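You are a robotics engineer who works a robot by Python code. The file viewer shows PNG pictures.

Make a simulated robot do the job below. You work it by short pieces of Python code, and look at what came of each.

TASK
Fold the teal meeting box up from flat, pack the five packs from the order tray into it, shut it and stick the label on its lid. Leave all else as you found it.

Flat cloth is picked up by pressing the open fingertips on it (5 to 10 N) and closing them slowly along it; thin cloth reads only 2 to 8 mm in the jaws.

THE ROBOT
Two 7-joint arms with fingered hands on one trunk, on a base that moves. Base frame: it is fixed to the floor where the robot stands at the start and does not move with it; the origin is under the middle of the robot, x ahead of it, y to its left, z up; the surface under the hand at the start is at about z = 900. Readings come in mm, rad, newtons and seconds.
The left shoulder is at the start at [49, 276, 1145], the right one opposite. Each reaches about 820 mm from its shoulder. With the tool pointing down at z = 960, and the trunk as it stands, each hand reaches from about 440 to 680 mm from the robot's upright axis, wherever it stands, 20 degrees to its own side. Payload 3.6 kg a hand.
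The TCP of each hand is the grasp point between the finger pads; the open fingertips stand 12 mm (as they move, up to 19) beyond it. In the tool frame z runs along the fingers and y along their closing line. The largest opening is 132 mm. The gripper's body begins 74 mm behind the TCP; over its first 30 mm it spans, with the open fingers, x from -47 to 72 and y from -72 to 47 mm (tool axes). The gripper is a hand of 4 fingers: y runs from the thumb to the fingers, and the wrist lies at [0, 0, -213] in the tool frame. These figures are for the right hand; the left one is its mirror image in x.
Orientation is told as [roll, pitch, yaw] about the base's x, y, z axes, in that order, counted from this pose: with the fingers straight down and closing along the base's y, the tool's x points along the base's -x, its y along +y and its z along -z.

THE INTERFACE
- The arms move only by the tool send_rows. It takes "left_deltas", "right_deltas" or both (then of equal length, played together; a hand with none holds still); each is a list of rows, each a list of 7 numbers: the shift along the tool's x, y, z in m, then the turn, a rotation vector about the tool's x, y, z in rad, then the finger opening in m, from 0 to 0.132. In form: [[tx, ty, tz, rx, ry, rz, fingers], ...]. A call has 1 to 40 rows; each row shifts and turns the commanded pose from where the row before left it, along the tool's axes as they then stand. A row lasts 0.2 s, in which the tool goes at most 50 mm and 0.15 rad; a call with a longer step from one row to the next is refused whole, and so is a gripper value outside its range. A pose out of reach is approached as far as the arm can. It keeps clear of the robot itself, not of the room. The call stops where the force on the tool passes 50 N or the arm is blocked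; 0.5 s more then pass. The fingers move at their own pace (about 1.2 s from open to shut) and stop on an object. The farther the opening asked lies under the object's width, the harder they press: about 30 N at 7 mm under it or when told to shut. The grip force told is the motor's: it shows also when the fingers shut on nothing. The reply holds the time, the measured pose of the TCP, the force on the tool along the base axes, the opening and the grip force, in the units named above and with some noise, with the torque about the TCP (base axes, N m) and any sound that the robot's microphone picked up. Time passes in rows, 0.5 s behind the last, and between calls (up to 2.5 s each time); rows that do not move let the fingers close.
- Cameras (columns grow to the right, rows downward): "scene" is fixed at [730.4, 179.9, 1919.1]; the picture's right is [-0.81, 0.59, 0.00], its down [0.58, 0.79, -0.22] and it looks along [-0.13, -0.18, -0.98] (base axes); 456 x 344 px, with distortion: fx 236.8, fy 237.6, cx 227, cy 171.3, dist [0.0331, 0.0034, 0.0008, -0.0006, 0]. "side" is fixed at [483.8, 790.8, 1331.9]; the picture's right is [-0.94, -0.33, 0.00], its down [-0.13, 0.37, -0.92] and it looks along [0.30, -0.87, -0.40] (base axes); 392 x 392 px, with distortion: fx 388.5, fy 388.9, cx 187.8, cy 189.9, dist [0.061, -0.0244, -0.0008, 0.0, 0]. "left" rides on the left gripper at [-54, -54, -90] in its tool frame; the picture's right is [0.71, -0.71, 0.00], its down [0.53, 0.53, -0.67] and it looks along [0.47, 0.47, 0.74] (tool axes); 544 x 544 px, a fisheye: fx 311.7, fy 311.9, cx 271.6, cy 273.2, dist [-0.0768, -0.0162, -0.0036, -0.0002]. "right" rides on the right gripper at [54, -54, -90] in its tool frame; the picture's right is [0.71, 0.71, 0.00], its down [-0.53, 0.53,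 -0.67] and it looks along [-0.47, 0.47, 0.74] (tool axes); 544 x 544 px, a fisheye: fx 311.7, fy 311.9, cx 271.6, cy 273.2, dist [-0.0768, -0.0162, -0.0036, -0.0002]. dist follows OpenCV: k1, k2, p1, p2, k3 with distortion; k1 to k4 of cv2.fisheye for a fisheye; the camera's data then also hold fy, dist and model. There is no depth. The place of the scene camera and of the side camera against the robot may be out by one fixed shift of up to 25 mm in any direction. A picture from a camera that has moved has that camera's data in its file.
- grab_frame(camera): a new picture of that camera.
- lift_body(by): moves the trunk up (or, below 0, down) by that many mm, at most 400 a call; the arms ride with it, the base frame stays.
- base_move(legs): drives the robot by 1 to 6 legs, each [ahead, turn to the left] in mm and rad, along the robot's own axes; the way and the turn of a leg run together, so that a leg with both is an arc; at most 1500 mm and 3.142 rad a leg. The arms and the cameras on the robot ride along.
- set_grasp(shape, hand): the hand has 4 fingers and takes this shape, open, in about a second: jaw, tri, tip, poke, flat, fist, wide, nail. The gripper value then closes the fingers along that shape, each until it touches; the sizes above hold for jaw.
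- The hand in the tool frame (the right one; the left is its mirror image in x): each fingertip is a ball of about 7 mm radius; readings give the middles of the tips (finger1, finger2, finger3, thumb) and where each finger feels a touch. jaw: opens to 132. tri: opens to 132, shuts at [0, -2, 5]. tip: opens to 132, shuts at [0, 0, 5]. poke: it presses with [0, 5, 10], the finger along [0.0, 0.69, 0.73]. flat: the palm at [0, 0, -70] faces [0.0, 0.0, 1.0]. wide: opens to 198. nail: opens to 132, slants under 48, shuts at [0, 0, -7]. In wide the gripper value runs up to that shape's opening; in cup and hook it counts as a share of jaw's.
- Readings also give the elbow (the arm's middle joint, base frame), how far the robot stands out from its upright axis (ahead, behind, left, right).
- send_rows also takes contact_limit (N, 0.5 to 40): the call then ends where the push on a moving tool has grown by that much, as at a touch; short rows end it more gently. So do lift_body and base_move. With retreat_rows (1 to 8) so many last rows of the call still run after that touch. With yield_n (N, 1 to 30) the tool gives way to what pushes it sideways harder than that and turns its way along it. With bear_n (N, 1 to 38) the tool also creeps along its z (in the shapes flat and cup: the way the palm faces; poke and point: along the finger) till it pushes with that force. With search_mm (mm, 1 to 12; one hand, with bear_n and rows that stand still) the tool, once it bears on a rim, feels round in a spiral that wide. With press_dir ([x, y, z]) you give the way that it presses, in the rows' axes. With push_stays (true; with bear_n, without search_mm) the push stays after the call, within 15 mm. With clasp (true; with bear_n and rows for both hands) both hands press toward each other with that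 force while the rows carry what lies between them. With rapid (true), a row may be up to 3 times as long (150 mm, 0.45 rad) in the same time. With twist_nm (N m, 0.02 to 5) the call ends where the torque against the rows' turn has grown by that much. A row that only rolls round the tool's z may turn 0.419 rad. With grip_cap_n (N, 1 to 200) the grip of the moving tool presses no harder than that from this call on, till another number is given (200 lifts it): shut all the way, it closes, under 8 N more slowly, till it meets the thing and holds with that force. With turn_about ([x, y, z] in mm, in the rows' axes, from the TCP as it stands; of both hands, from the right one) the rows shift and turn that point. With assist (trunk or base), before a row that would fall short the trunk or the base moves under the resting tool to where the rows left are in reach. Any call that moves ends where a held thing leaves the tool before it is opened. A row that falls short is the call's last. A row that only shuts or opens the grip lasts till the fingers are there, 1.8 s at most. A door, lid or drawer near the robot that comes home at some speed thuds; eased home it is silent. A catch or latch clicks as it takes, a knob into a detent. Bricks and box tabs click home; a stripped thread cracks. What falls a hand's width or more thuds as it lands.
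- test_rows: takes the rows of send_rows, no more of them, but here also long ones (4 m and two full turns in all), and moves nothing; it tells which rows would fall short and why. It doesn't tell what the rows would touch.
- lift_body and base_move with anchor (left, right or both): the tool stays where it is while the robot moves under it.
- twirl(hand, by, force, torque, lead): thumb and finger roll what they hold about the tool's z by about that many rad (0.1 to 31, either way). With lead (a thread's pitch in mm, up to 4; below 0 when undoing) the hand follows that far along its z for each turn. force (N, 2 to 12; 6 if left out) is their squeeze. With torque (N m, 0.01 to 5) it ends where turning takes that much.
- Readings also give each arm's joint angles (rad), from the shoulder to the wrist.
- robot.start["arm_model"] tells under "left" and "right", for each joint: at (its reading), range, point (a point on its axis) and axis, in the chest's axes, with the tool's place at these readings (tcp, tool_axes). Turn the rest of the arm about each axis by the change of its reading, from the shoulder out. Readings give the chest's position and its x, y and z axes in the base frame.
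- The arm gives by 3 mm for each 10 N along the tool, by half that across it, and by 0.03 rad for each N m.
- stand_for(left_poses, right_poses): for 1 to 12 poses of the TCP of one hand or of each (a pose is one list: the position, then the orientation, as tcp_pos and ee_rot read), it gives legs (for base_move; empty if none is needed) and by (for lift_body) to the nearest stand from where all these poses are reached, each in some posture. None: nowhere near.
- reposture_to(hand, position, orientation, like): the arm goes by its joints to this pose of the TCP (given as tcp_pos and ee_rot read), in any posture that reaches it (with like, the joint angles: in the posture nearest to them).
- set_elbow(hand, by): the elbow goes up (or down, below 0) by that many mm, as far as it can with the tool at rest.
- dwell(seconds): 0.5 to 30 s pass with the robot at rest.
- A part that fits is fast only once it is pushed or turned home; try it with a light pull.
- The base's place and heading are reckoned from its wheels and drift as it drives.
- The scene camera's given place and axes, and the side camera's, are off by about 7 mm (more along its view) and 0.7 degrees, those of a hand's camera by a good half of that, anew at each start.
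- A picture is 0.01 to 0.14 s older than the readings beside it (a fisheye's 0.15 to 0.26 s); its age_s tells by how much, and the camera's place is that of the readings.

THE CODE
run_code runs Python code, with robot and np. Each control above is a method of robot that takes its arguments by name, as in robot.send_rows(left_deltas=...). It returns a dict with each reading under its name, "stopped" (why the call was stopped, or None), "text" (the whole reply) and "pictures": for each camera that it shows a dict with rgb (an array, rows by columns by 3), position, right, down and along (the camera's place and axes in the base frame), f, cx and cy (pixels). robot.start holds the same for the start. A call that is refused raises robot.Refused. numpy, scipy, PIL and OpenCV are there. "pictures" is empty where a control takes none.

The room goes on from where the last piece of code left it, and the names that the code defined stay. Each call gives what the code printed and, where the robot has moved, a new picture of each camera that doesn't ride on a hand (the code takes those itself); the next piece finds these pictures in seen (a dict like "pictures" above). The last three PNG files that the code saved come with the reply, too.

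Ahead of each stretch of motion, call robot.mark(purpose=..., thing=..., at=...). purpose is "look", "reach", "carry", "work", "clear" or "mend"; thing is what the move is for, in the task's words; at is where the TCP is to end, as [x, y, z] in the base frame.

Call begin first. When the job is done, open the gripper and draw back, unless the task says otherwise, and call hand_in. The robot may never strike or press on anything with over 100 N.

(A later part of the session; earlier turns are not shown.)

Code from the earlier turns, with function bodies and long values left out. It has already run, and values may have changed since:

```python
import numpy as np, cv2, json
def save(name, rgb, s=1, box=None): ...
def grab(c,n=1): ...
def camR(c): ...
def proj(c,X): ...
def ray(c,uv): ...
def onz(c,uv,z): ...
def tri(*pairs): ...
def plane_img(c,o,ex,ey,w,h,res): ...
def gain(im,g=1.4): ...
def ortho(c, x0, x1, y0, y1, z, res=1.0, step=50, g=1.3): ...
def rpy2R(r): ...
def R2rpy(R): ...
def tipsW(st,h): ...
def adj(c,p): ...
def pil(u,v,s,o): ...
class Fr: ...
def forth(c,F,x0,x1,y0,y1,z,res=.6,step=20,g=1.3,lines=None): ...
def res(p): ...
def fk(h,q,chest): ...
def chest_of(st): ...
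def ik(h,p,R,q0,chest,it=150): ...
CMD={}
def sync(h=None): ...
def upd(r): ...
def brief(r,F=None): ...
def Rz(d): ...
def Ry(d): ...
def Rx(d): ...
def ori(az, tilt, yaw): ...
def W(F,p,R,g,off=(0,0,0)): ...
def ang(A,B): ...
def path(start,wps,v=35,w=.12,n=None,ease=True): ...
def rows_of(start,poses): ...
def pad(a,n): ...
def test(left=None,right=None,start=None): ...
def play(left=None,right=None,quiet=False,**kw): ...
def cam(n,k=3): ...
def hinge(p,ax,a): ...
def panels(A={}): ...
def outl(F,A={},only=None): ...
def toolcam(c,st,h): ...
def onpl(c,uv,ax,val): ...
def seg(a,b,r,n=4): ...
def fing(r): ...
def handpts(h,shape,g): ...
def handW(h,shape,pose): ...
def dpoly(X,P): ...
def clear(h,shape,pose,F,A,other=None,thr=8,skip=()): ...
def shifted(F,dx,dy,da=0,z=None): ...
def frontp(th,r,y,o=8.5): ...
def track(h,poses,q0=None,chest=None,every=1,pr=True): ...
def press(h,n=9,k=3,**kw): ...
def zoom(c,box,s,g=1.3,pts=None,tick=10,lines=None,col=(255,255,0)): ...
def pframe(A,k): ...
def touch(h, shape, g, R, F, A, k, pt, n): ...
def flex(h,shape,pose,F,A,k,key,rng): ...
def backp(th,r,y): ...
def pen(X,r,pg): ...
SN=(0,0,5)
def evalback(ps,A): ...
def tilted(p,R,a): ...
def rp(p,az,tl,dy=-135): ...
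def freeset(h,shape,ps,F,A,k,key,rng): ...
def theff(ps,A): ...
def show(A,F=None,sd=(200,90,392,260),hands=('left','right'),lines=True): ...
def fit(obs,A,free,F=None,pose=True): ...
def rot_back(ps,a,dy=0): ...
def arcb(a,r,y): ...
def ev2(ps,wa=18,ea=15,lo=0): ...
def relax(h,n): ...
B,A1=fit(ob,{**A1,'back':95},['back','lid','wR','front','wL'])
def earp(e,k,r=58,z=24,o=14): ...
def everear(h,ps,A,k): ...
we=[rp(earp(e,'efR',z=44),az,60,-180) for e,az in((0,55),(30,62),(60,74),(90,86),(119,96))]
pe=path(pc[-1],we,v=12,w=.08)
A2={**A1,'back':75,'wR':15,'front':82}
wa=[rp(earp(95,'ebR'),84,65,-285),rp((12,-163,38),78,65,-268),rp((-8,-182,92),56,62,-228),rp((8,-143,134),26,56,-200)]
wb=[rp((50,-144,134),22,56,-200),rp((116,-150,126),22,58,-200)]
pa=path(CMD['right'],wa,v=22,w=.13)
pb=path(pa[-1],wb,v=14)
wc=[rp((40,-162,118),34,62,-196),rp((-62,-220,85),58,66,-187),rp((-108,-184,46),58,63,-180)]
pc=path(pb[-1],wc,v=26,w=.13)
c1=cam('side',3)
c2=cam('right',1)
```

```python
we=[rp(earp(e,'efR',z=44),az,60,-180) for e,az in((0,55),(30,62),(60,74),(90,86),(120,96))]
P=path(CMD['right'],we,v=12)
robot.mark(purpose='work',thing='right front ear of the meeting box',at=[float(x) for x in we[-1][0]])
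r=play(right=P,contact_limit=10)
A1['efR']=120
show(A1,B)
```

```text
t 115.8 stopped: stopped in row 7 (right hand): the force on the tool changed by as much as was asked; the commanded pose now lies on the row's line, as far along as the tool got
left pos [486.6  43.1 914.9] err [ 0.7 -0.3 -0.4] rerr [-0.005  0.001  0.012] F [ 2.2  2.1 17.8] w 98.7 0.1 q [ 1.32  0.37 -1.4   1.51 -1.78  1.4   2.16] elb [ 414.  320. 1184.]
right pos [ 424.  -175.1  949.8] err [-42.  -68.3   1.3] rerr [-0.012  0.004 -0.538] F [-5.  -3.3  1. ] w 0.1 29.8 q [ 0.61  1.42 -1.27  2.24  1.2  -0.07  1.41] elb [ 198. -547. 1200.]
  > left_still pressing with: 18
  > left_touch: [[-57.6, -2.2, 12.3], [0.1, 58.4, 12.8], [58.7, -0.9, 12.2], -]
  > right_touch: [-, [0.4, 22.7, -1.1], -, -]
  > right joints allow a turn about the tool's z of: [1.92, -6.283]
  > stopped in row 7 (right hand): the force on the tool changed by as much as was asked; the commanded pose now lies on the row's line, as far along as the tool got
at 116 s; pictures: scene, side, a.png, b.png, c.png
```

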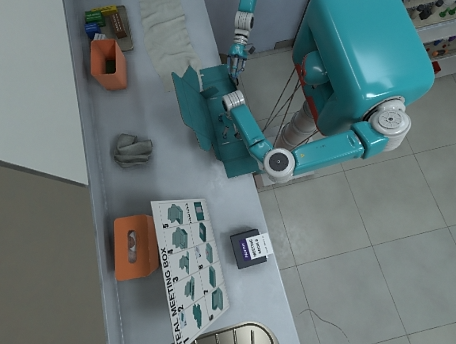

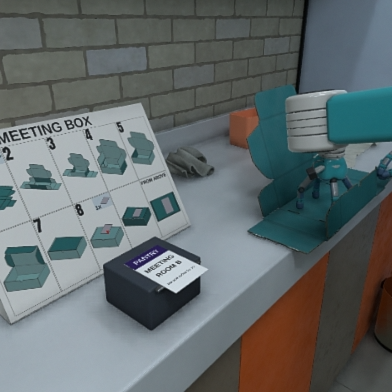

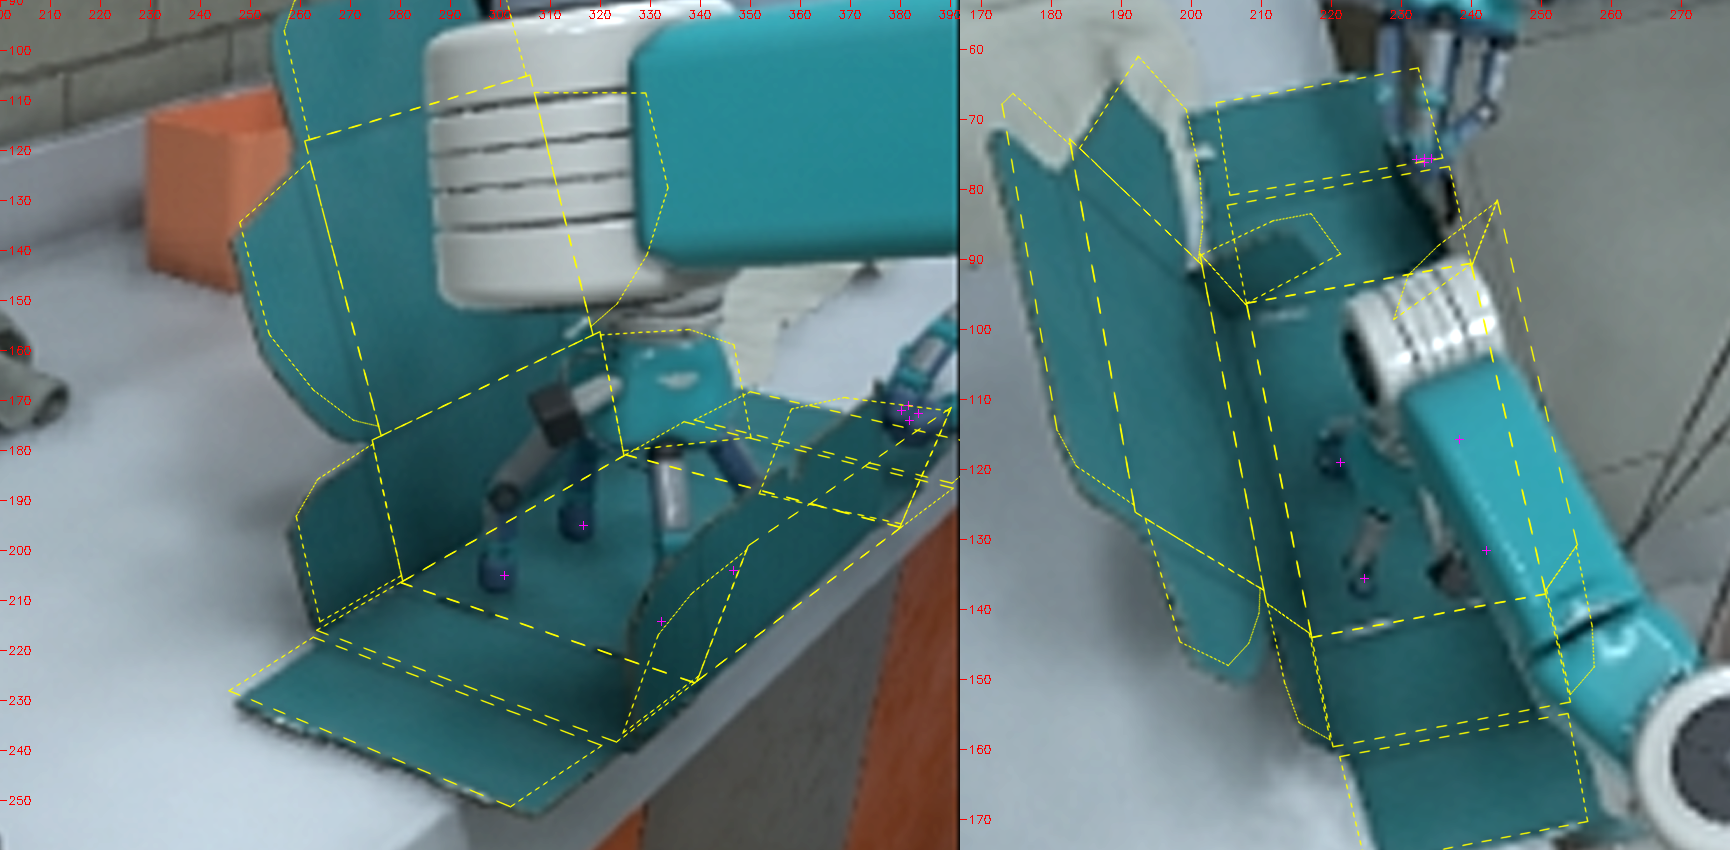

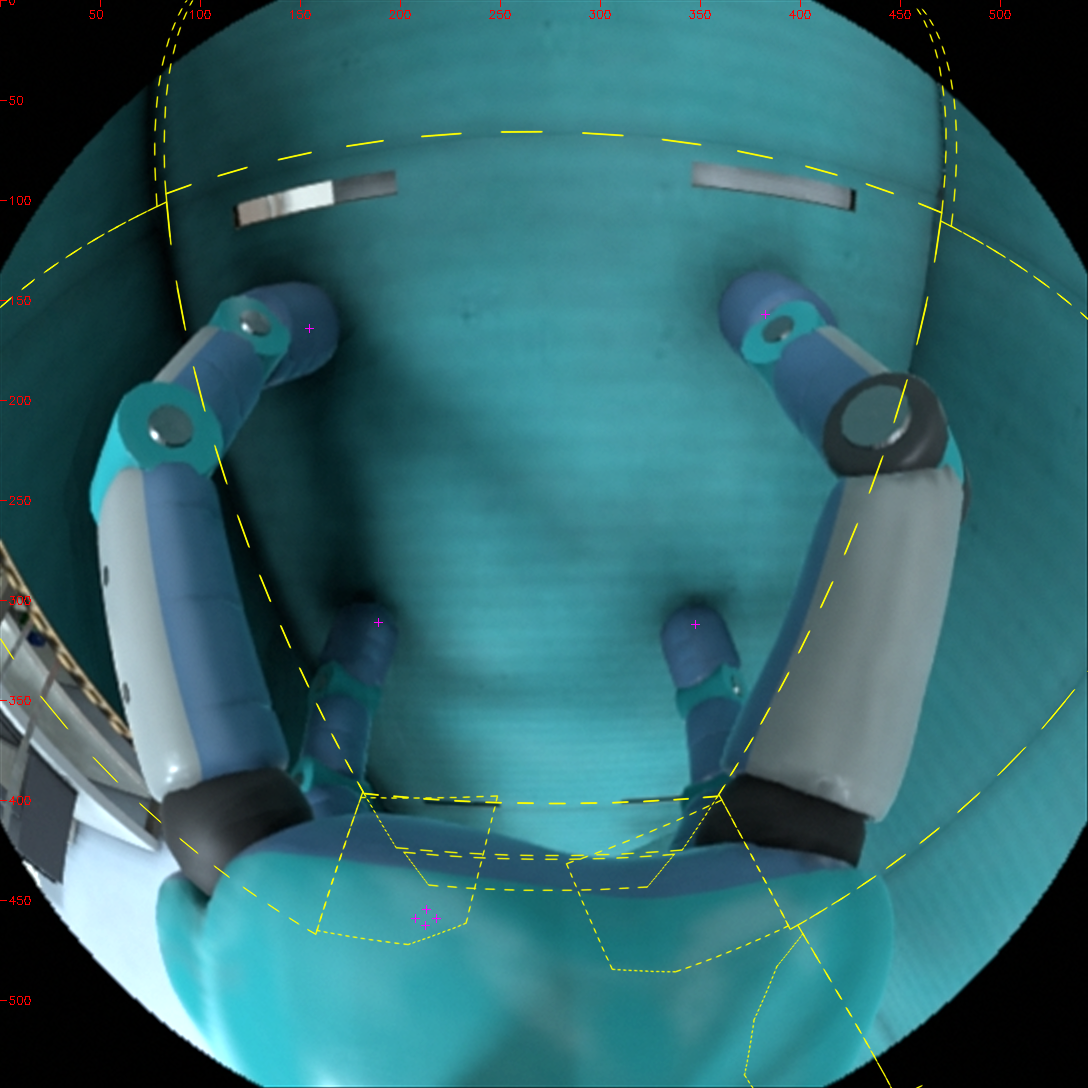

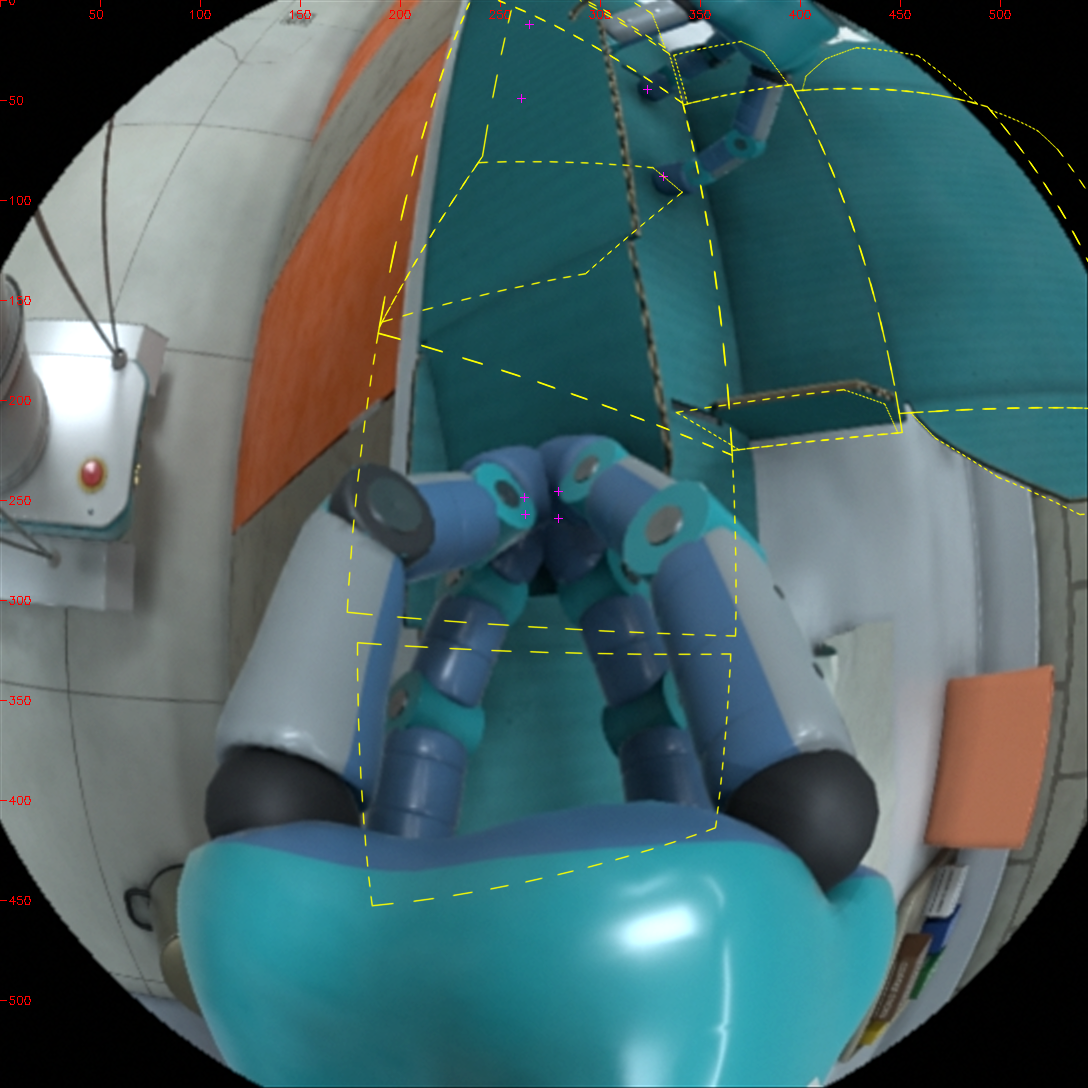

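```python
pn=panels(A1)
for k in('front','efR','ebR','floor','back','wR','inL','inR','tuck'): print(k,pn[k].round(0).tolist())
obs=[('r',637,238,'front',0),('r',420,345,'front',1),('r',607,30,'front',(0,3)),('r',664,450,'efR',(3,4)),
('r',748,445,'floor',1),('r',905,412,'lid',0),
('d',237,702,'inL',2),('d',540,815,'inL',3),('s',992,133,'tuck',1),('l',88,207,'floor',3),('l',940,205,'floor',2),('r',410,480,'outR',(0,3)),('r',757,500,'outR',(1,2))]
A2_=dict(A1,efR=15,front=98)
B2,A2=fit(obs,A2_,['front','efR','back','lid'])
show(A2,B2)
print(B2.l(CMD['right'][0]+CMD['right'][1]@np.array(SN)))
```

```text
front [[-89.0, -116.0, 71.0], [-76.0, -116.0, 0.0], [-76.0, 116.0, 0.0], [-89.0, 116.0, 71.0]]
efR [[-77.0, -116.0, 3.0], [-16.0, -80.0, 14.0], [-25.0, -80.0, 64.0], [-46.0, -91.0, 72.0], [-88.0, -116.0, 69.0]]
ebR [[77.0, -116.0, 3.0], [10.0, -126.0, 26.0], [28.0, -126.0, 76.0], [52.0, -123.0, 80.0], [99.0, -116.0, 68.0]]
floor [[-76.0, -118.0, 0.0], [76.0, -118.0, 0.0], [76.0, 118.0, 0.0], [-76.0, 118.0, 0.0]]
back [[76.0, -116.0, 0.0], [100.0, -116.0, 70.0], [100.0, 116.0, 70.0], [76.0, 116.0, 0.0]]
wR [[102.0, -108.0, 75.0], [95.0, -123.0, 86.0], [91.0, -142.0, 111.0], [92.0, -160.0, 147.0], [113.0, -160.0, 198.0], [153.0, -108.0, 201.0]]
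inL [[-73.0, 198.0, 0.0], [73.0, 198.0, 0.0], [70.0, 268.0, 0.0], [-70.0, 268.0, 0.0]]
inR [[-73.0, -198.0, 0.0], [73.0, -198.0, 0.0], [70.0, -268.0, 0.0], [-70.0, -268.0, 0.0]]
tuck [[157.0, -104.0, 210.0], [177.0, -102.0, 260.0], [182.0, -88.0, 272.0], [182.0, 88.0, 272.0], [177.0, 102.0, 260.0], [157.0, 104.0, 210.0]]
shift [5.5 2.6 3.6] {'front': 100.3, 'efR': 14.1, 'back': 60.2, 'lid': 10.8} C [493.9  -2.1 902. ] 0.8
res [[0.7, 0.4], [0.0, -0.1], [1.2, 0.0], [-0.0, 0.0], [-0.2, 0.0], [-1.1, 0.1], [1.1, 0.6], [-0.5, -0.2], [-0.9, -3.1], [14.9, -0.3], [-0.7, -5.0], [0.9, 0.0], [-1.9, 0.0]]
[ -70.283 -168.25    45.247]
at 116 s; pictures: a.png, b.png, c.png
```

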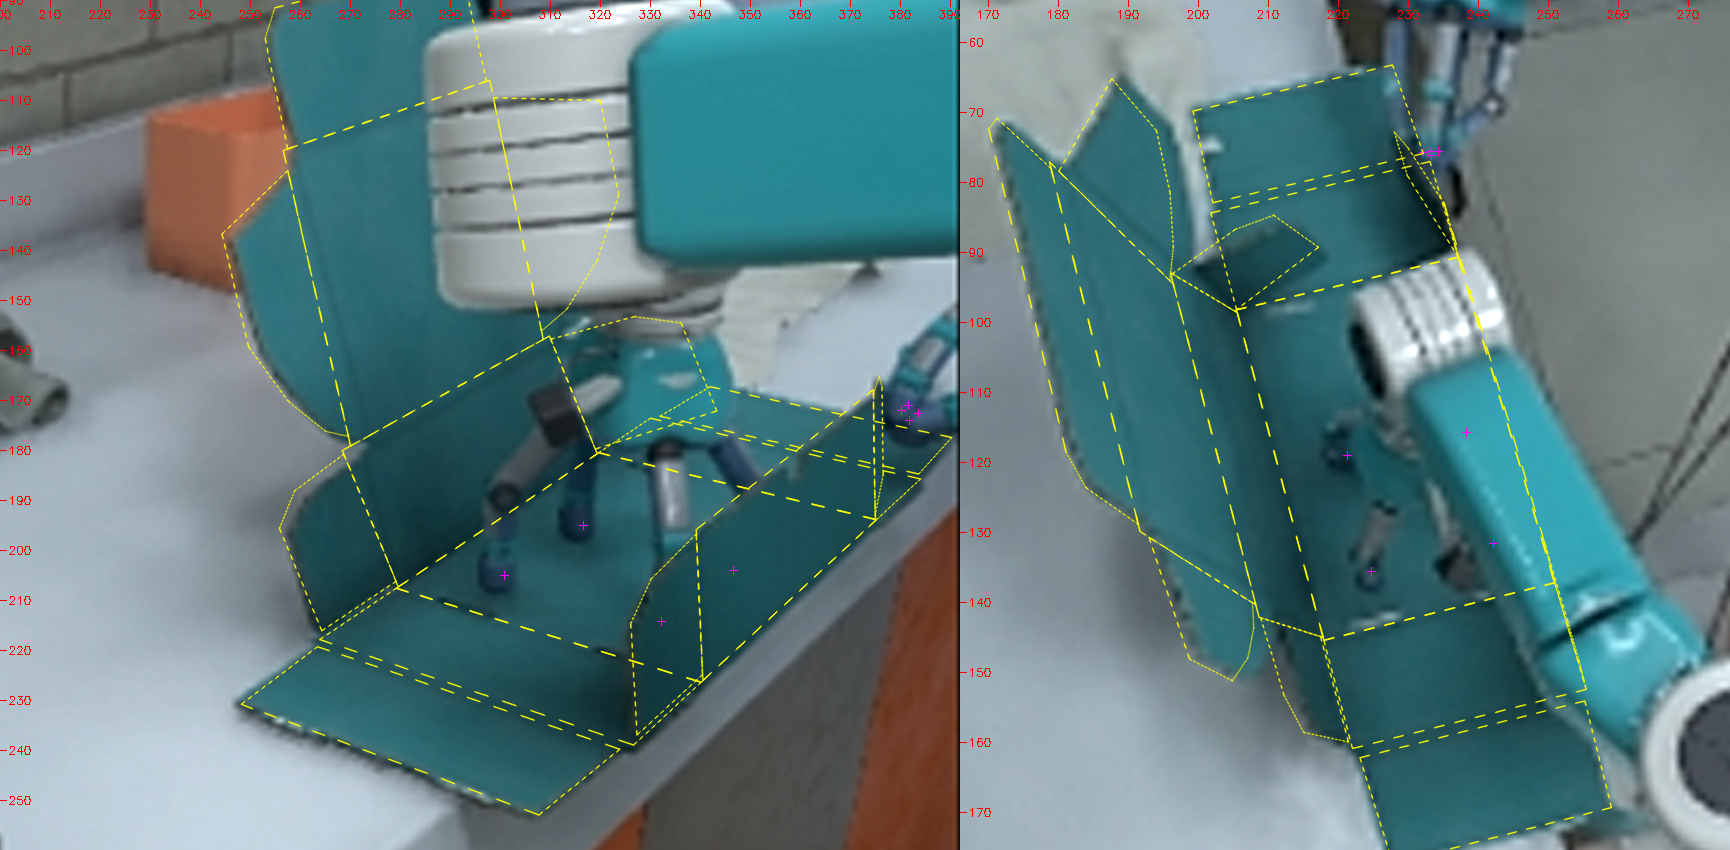

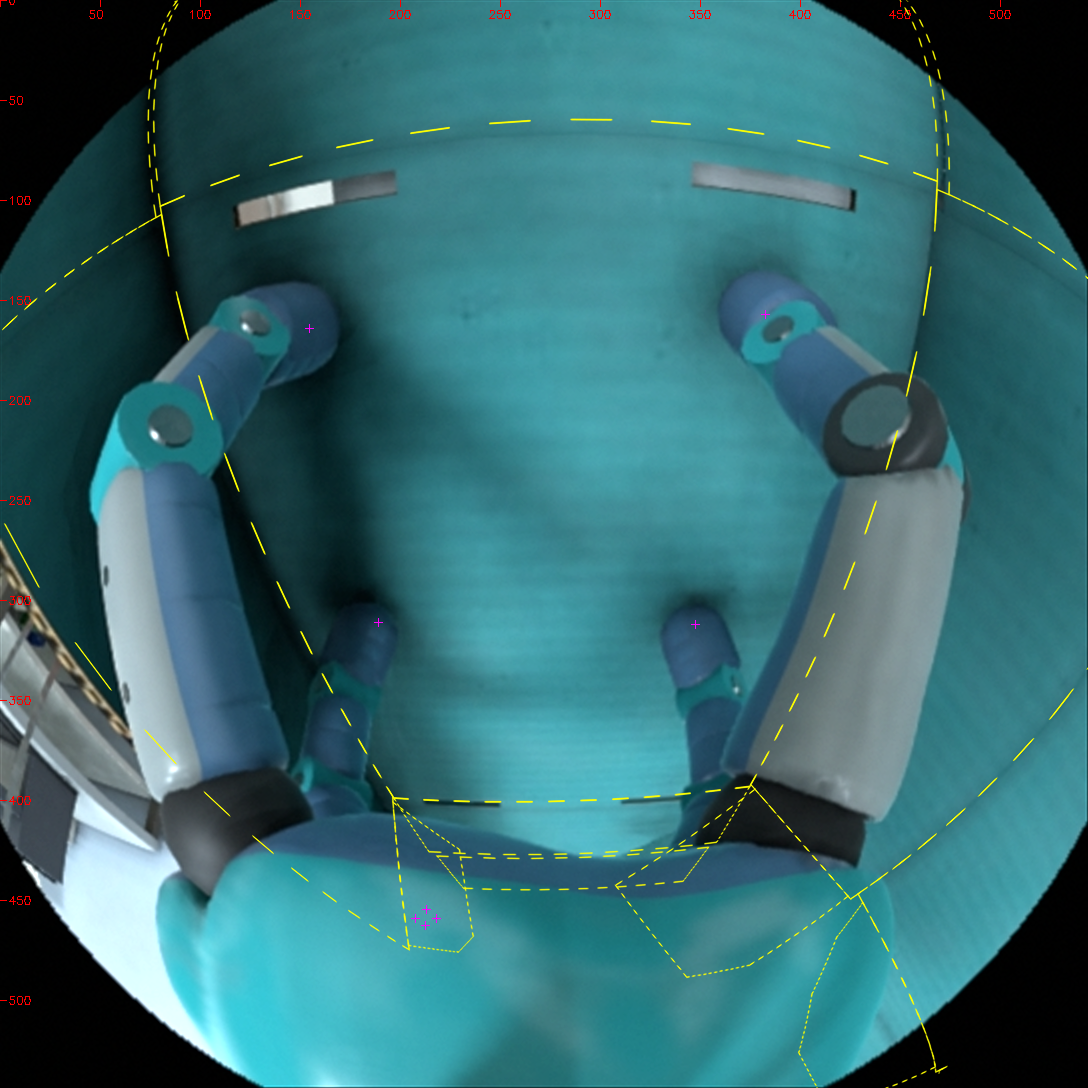

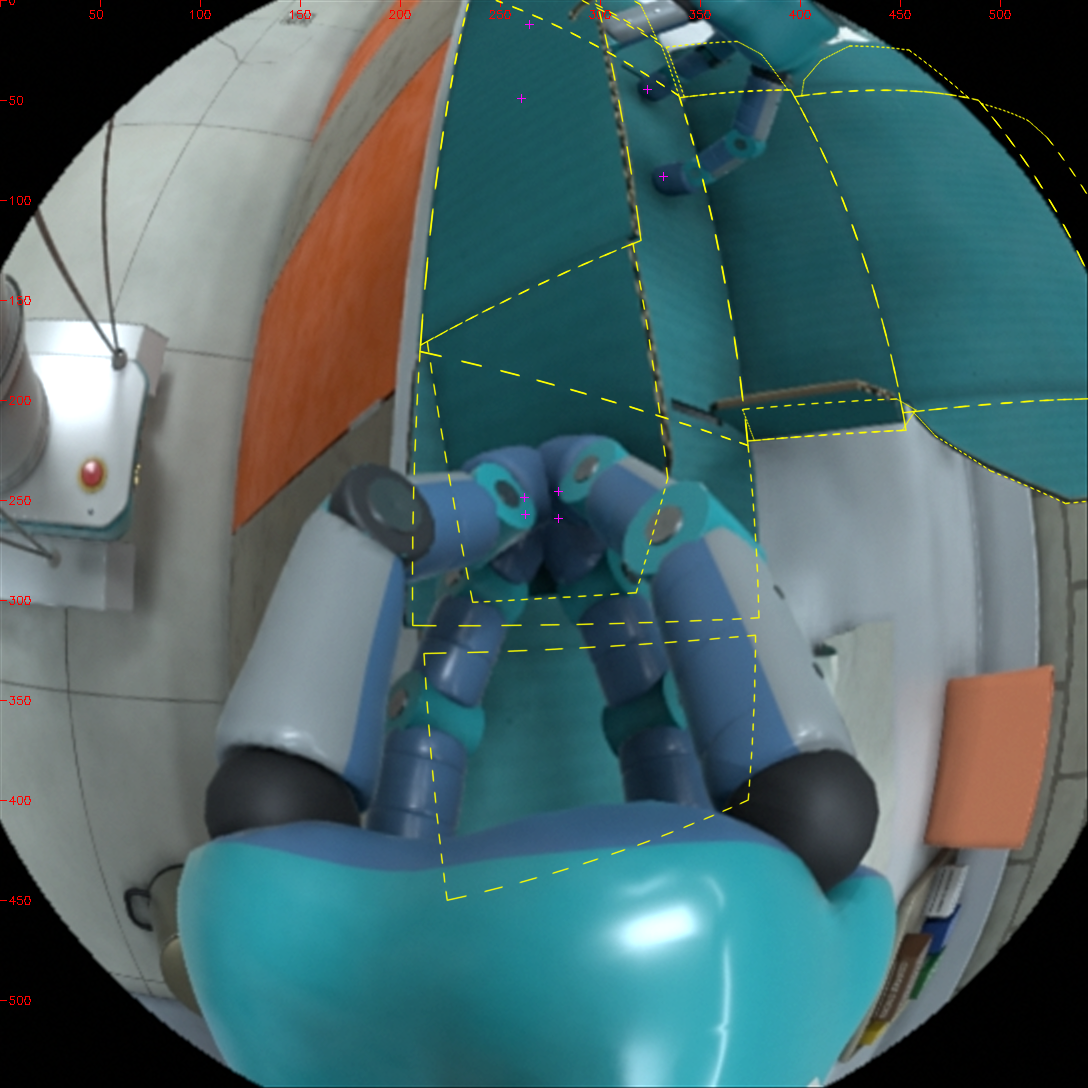

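```python
B=shifted(B,5,2.6,3.4); A1.update(front=95,efR=10,back=71,lid=-3,ebR=87)
for tl,dy in((60,-180),(52,-180),(52,-160),(52,-135),(45,-180),(45,-135)):
    print(tl,dy)
    for e,az,z in((0,50,19),(30,58,19),(60,72,24),(90,86,32),(120,96,40)):
        A=dict(A1,front=92,efR=e)
        print('  ',e,clear('right','jaw',rp(earp(e,'efR',z=z),az,tl,dy),B,A,other=('left','jaw',CMD['left']),thr=6))
```

```text
60 -180
   0 {'efR': (0, 'tip1')}
   30 {'efR': (2, 'tip1'), 'outR': (5, 'tip2')}
   60 {'efR': (2, 'tip0')}
   90 {'efR': (2, 'tip0')}
   120 {'efR': (2, 'tip0'), 'ebR': (2, 'f1')}
52 -180
   0 {'efR': (0, 'tip1')}
   30 {'efR': (2, 'tip0'), 'outR': (5, 'tip2')}
   60 {'efR': (2, 'tip0')}
   90 {'efR': (2, 'tip0')}
   120 {'efR': (2, 'tip0'), 'ebR': (2, 'f1')}
52 -160
   0 {'efR': (0, 'tip1')}
   30 {'efR': (1, 'tip1'), 'outR': (6, 'tip2')}
   60 {'efR': (2, 'tip0')}
   90 {'efR': (2, 'tip0')}
   120 {'efR': (1, 'tip0'), 'ebR': (5, 'f1')}
52 -135
   0 {'efR': (0, 'tip1')}
   30 {'efR': (1, 'tip1')}
   60 {'efR': (2, 'tip1')}
   90 {'efR': (2, 'tip0')}
   120 {'efR': (1, 'tip0')}
45 -180
   0 {'efR': (0, 'tip1')}
   30 {'efR': (1, 'tip0'), 'outR': (6, 'tip2')}
   60 {'efR': (1, 'tip0')}
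   90 {'efR': (1, 'tip0')}
   120 {'efR': (1, 'tip0'), 'ebR': (2, 'f1')}
45 -135
   0 {'efR': (0, 'tip1')}
   30 {'efR': (0, 'tip1')}
   60 {'efR': (1, 'tip1')}
   90 {'efR': (2, 'tip0')}
   120 {'efR': (0, 'tip0')}
at 116 s; pictures: none, as the robot has not moved
```

```python
w0=[rp((-88,-174,38),56,59,-176),rp((-91,-175,23),53,57,-170)]
we=[rp(earp(e,'efR',z=z),az,56,-165) for e,az,z in((8,54,18),(30,60,18),(60,73,23),(90,86,31),(121,96,39))]
P=path(CMD['right'],w0+we,v=12)
robot.mark(purpose='mend',thing='right front ear of the meeting box',at=[float(x) for x in we[-1][0]])
r=play(right=P,contact_limit=12)
A1['efR']=120
show(A1,B)
```

```text
t 123.2 stopped: None
left pos [485.4  43.  914.6] err [-0.5 -0.4 -0.7] rerr [0.002 0.002 0.005] F [ 0.2  4.2 17.7] w 100.2 0.0 q [ 1.32  0.36 -1.4   1.51 -1.78  1.4   2.15] elb [ 413.  319. 1184.]
right pos [ 477.9 -105.5  945.5] err [ 1.  -1.1  1.7] rerr [ 0.004 -0.003  0.006] F [ 1.1 -0.6  0.2] w 0.1 30.1 q [ 1.61  0.9  -2.29  1.71  0.47  0.62  2.01] elb [ 380. -406. 1299.]
  > left_still pressing with: 18
  > left_touch: [[-60.5, -1.0, 11.9], [0.4, 59.6, 11.8], [60.7, -0.4, 12.2], [0.5, -60.4, 12.6]]
  > right joints allow a turn about the tool's z of: [1.222, -6.283]
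at 123 s; pictures: scene, side, a.png, b.png, c.png
```

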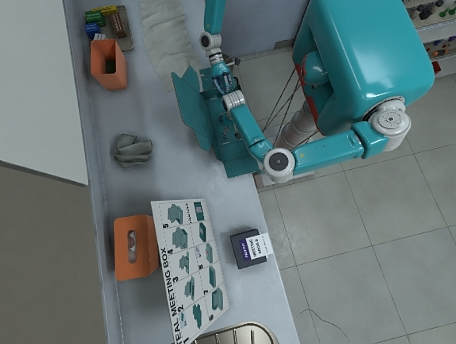

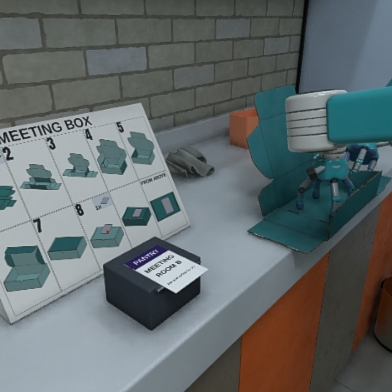

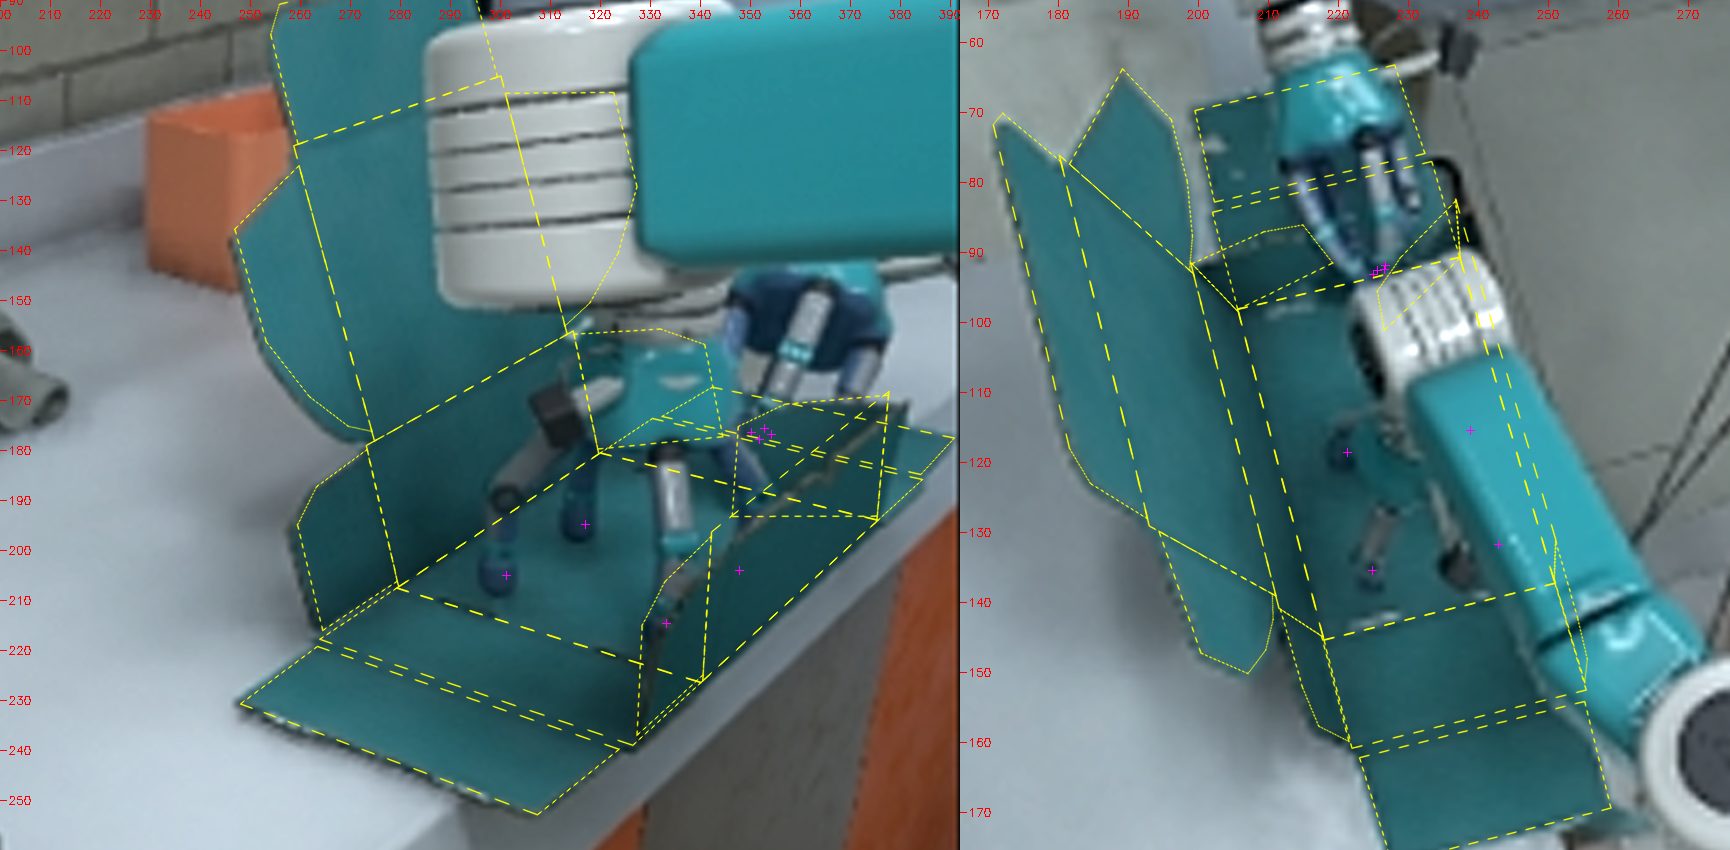

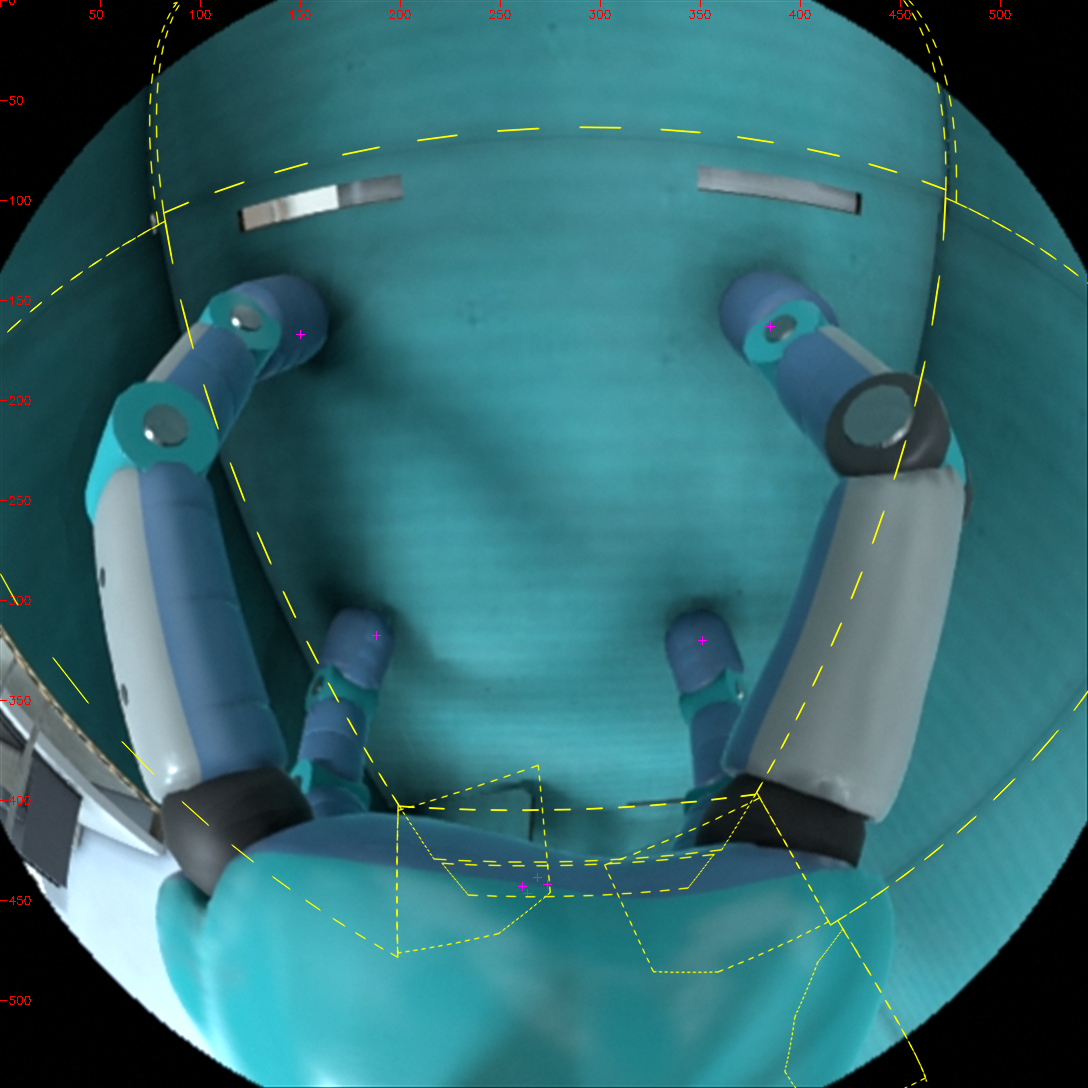

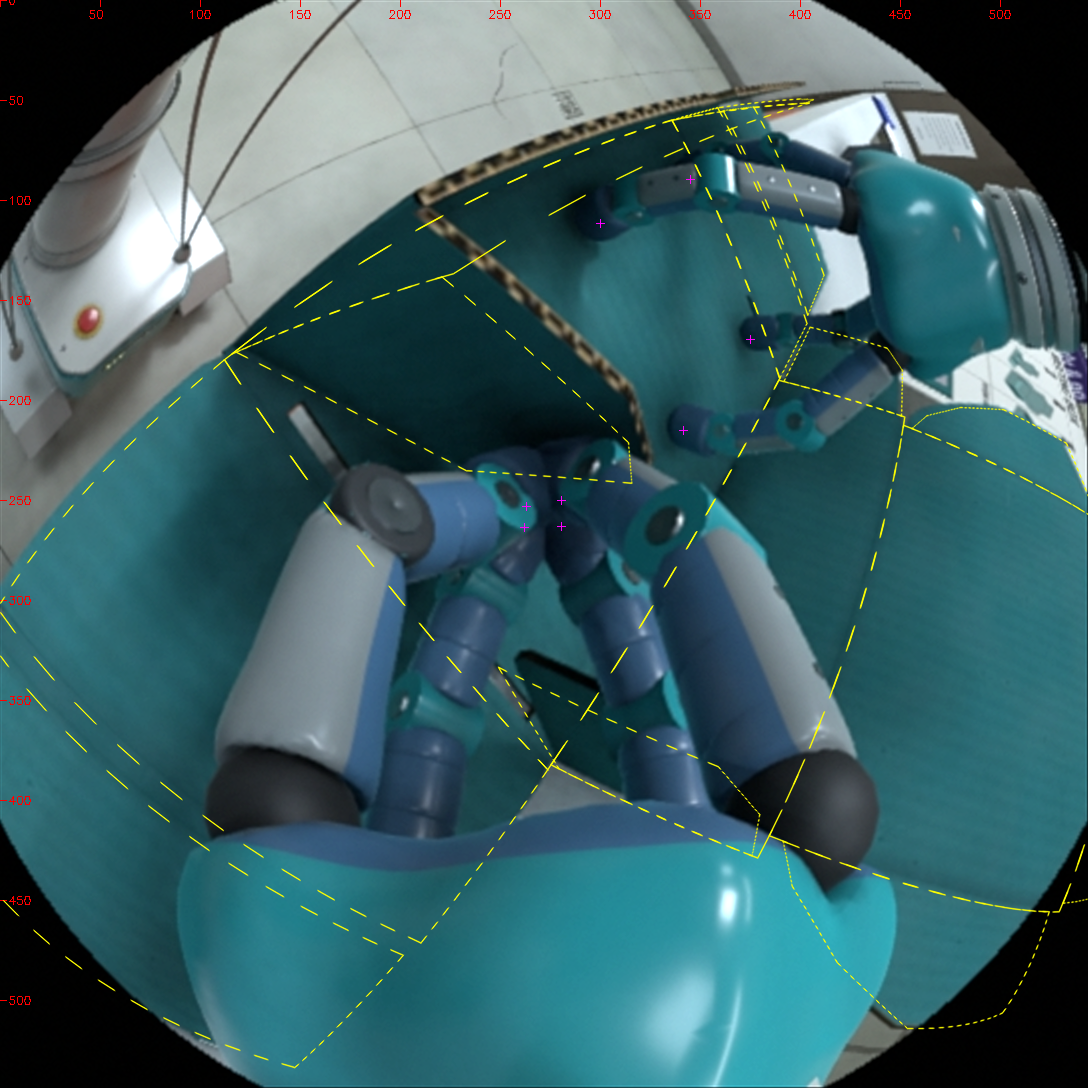

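```python
A1.update(front=85,efR=85,ebR=90)
def u_(f): f=np.radians(f); return np.array([-np.cos(f),np.sin(f)])
def n_(f): f=np.radians(f); return np.array([-np.sin(f),-np.cos(f)])
def sidep(a,b,s=50,o=15): return np.array([-118.,0])+73*u_(a)+7*u_(a+b/2)+s*u_(a+b)+o*n_(a+b)
def En(t): t=np.abs(t); return np.where(t<40,t*t/2,800+40*(t-40))
def sidesim(h,poses,k='R',a=0,b=0,amax=91,pr=1):
    for i,ps in enumerate(poses):
        P,l=handW(h,'jaw',ps); X=B.l(P[:,:3]); m=(X[:,2]<200)&(abs(X[:,0])<110); X=X[m]; rr=P[m,3]; l=np.array(l)[m]
        if k=='L': X=X*[1,-1,1]
        best=None
        for aa in np.arange(max(0,a-15),min(amax,a+36)+.1,3.):
            for bb in np.arange(max(0,b-12),min(180,b+40)+.1,4.):
                e=En(aa)+2*En(bb/2)
                if best and e>best[0]: continue
                H=np.array([-118.,0])+73*u_(aa); H2=H+7*u_(aa+bb/2)
                dm=[]
                for Hh,f,L,w in((np.array([-118.,0]),aa,73,76),(H2,aa+bb,70,71)):
                    s=(X[:,1:]-Hh)@u_(f); t=(X[:,1:]-Hh)@n_(f)
                    ds=np.maximum(0,np.maximum(-s,s-L)); dx=np.maximum(0,abs(X[:,0])-w)
                    d=np.sqrt(ds**2+dx**2+t**2)
                    ins=(ds==0)&(dx==0)&(t<0)&(t>-25)&(bb<120)
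                    d=np.where(ins,-d,d)-rr-1.2; j=d.argmin(); dm.append((d[j],str(l[j]),round(s[j]),round(X[j,0])))
                if min(dm[0][0],dm[1][0])>-1: best=(e,aa,bb,dm)
        if best: _,a,b,dm=best
        if i%pr==0: print(i,B.l(ps[0]).round(),'g',round(ps[2],3),(a,b),None if not best else [(round(d[0]),)+d[1:] for d in dm])
    return a,b
for tl in(70,85):
  for az in (45,60):
    ps=rp((-60,-250,-26),az,tl,-135)
    print(tl,az,clear('right','jaw',ps,B,A1,thr=12)); track('right',path(CMD['right'],[rp((-30,-165,45),80,60,-160),rp((-100,-255,10),az,tl,-140),ps]),every=99)
```

```text
70 45 {'inR': (-1, 'f1'), 'counter': (6, 'tip1')}
0 [ 475. -121.  946.] [ 1.56  0.98 -2.25  1.75  0.45  0.58  2.01] marg 0.32 j3 err 0 0.00 sw 430 elb [ 364. -426. 1293.]
9 [ 433. -256.  878.] [ 0.16  1.3  -1.05  1.96  1.02  0.31  0.64] marg 0.56 j4 err 0 0.00 sw 384 elb [ 133. -548. 1141.]
70 60 {'inR': (-1, 'f1'), 'counter': (6, 'tip1')}
0 [ 476. -118.  946.] [ 1.57  0.97 -2.25  1.75  0.45  0.58  2.02] marg 0.32 j3 err 0 0.00 sw 431 elb [ 366. -423. 1294.]
8 [ 434. -257.  878.] [ 0.55  1.35 -1.47  1.8   0.58  0.54  1.11] marg 0.71 j4 err 0 0.00 sw 419 elb [ 193. -544. 1176.]
85 45 {'inR': (5, 'f1'), 'counter': (7, 'tip1')}
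0 [ 475. -120.  946.] [ 1.56  0.98 -2.25  1.75  0.45  0.58  2.01] marg 0.32 j3 err 0 0.00 sw 430 elb [ 365. -425. 1294.]
11 [ 433. -256.  876.] [ 0.19  1.21 -1.17  1.76  0.86  0.69  0.74] marg 0.75 j4 err 0 0.00 sw 427 elb [ 140. -535. 1112.]
85 60 {'inR': (6, 'f1'), 'counter': (6, 'tip1')}
0 [ 475. -120.  946.] [ 1.57  0.98 -2.25  1.75  0.45  0.57  2.01] marg 0.32 j3 err 0 0.00 sw 429 elb [ 364. -425. 1294.]
9 [ 434. -257.  876.] [ 0.43  1.22 -1.4   1.6   0.58  0.87  1.07] marg 0.92 j4 err 0 0.00 sw 461 elb [ 186. -531. 1130.]
at 123 s; pictures: none, as the robot has not moved
```

```python
def sp(x,a,b,az,tl,dy=-135,s=50): y,z=sidep(a,b,s); return rp((x,y,z),az,tl,dy)
wa=[rp((-30,-160,45),84,60,-160),rp((-85,-222,42),66,70,-145),rp((-108,-252,-4),55,80,-137),rp((-88,-254,-28),52,83),rp((-61,-248,-25),52,83)]
wb=[rp((-60,-246,5),54,80),sp(-50,22,16,62,74),sp(-34,42,26,74,66),sp(-22,64,32,85,56),sp(-16,88,36,90,44),sp(-15,90,62,90,30)]
Pa=path(CMD['right'],wa,v=30); Pb=path(wa[-1],wb,v=22)
for i,ps in enumerate(Pa): print(i,clear('right','jaw',ps,B,A1,other=('left','jaw',CMD['left']),thr=8))
ab=sidesim('right',Pb)
for i,ps in enumerate(Pb): print(i,clear('right','jaw',ps,B,A1,other=('left','jaw',CMD['left']),thr=10,skip=('inR','outR')))
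track('right',Pa+Pb,every=4)
```

```text
0 {'efR': (-8, 'f3')}
1 {'efR': (8, 'tip0')}
2 {}
3 {}
4 {}
5 {}
6 {}
7 {}
8 {}
9 {'inR': (7, 'f1')}
10 {'inR': (3, 'f1'), 'counter': (8, 'tip1')}
0 [ -64. -251.  -14.] g 0.0 (np.float64(3.0), np.float64(0.0)) [(46, 'tip0', 125, -64), (0, 'f1', 75, -66)]
1 [ -63. -250.    8.] g 0.0 (np.float64(9.0), np.float64(4.0)) [(44, 'tip0', 125, -63), (-1, 'f1', 75, -64)]
2 [ -59. -248.   29.] g 0.0 (np.float64(15.0), np.float64(12.0)) [(45, 'tip0', 127, -60), (1, 'f0', 65, -78)]
3 [ -53. -245.   50.] g 0.0 (np.float64(0.0), np.float64(0.0)) [(57, 'tip3', 122, -55), (33, 'f3', 68, -85)]
4 [ -46. -238.   69.] g 0.0 (np.float64(0.0), np.float64(0.0)) [(67, 'tip3', 115, -50), (52, 'f3', 63, -77)]
5 [ -40. -225.   85.] g 0.0 (np.float64(0.0), np.float64(0.0)) [(76, 'tip3', 103, -44), (70, 'f2', 66, -34)]
6 [ -34. -210.  100.] g 0.0 (np.float64(0.0), np.float64(0.0)) [(87, 'tip3', 89, -38), (85, 'tip3', 9, -38)]
7 [ -29. -194.  113.] g 0.0 (np.float64(0.0), np.float64(0.0)) [(98, 'tip3', 73, -33), (98, 'tip2', -5, -24)]
8 [ -24. -176.  123.] g 0.0 (np.float64(0.0), np.float64(0.0)) [(108, 'tip2', 57, -19), (111, 'tip2', -23, -19)]
9 [ -21. -155.  128.] g 0.0 (np.float64(0.0), np.float64(0.0)) [(113, 'tip3', 36, -26), (121, 'tip2', -44, -16)]
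10 [ -18. -134.  131.] g 0.0 (np.float64(0.0), np.float64(0.0)) [(116, 'tip3', 15, -23), (130, 'f2', -29, -1)]
11 [ -16. -112.  133.] g 0.0 (np.float64(0.0), np.float64(0.0)) [(118, 'tip3', -6, -21), (140, 'f2', -51, 2)]
12 [-15. -94. 131.] g 0.0 (np.float64(0.0), np.float64(0.0)) [(117, 'tip2', -23, -10), (149, 'f3', -70, -34)]
13 [-15. -83. 123.] g 0.0 (np.float64(0.0), np.float64(0.0)) [(113, 'tip3', -34, -20), (152, 'f3', -83, -33)]
14 [-15. -80. 120.] g 0.0 (np.float64(0.0), np.float64(0.0)) [(111, 'tip2', -36, -10), (153, 'f3', -87, -34)]
0 {'counter': (7, 'tip1')}
1 {'counter': (8, 'tip2')}
2 {}
3 {}
4 {}
5 {}
6 {}
7 {}
8 {}
9 {}
10 {}
11 {}
12 {}
13 {}
14 {}
0 [ 476. -119.  946.] [ 1.57  0.96 -2.25  1.73  0.44  0.6   2.02] marg 0.31 j3 err 0 0.00 sw 434 elb [ 367. -421. 1293.]
4 [ 423. -215.  947.] [ 0.98  1.46 -1.79  2.02  0.5   0.46  1.5 ] marg 0.49 j4 err 0 0.00 sw 368 elb [ 225. -541. 1246.]
8 [ 396. -261.  880.] [ 0.29  1.32 -1.36  1.81  0.78  0.76  0.81] marg 0.71 j4 err 0 0.00 sw 418 elb [ 151. -546. 1146.]
12 [ 433. -253.  910.] [ 0.36  1.35 -1.28  1.86  0.73  0.61  0.95] marg 0.65 j4 err 0 0.00 sw 405 elb [ 164. -549. 1162.]
16 [ 456. -227.  987.] [ 0.88  1.51 -1.53  1.98  0.21  0.51  1.64] marg 0.54 j4 err 0 0.00 sw 379 elb [ 211. -547. 1249.]
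20 [ 474. -157. 1030.] [ 1.48  1.34 -1.86  1.97 -0.3   0.51  2.29] marg 0.54 j4 err 0 0.00 sw 380 elb [ 289. -500. 1310.]
24 [ 479.  -85. 1025.] [ 2.    0.9  -2.27  1.96 -0.43  0.37  2.73] marg 0.27 j7 err 0 0.00 sw 384 elb [ 360. -369. 1405.]
25 [ 479.  -82. 1022.] [ 2.04  0.84 -2.32  1.95 -0.38  0.35  2.73] marg 0.25 j3 err 0 0.00 sw 385 elb [ 363. -351. 1415.]
at 123 s; pictures: none, as the robot has not moved
```

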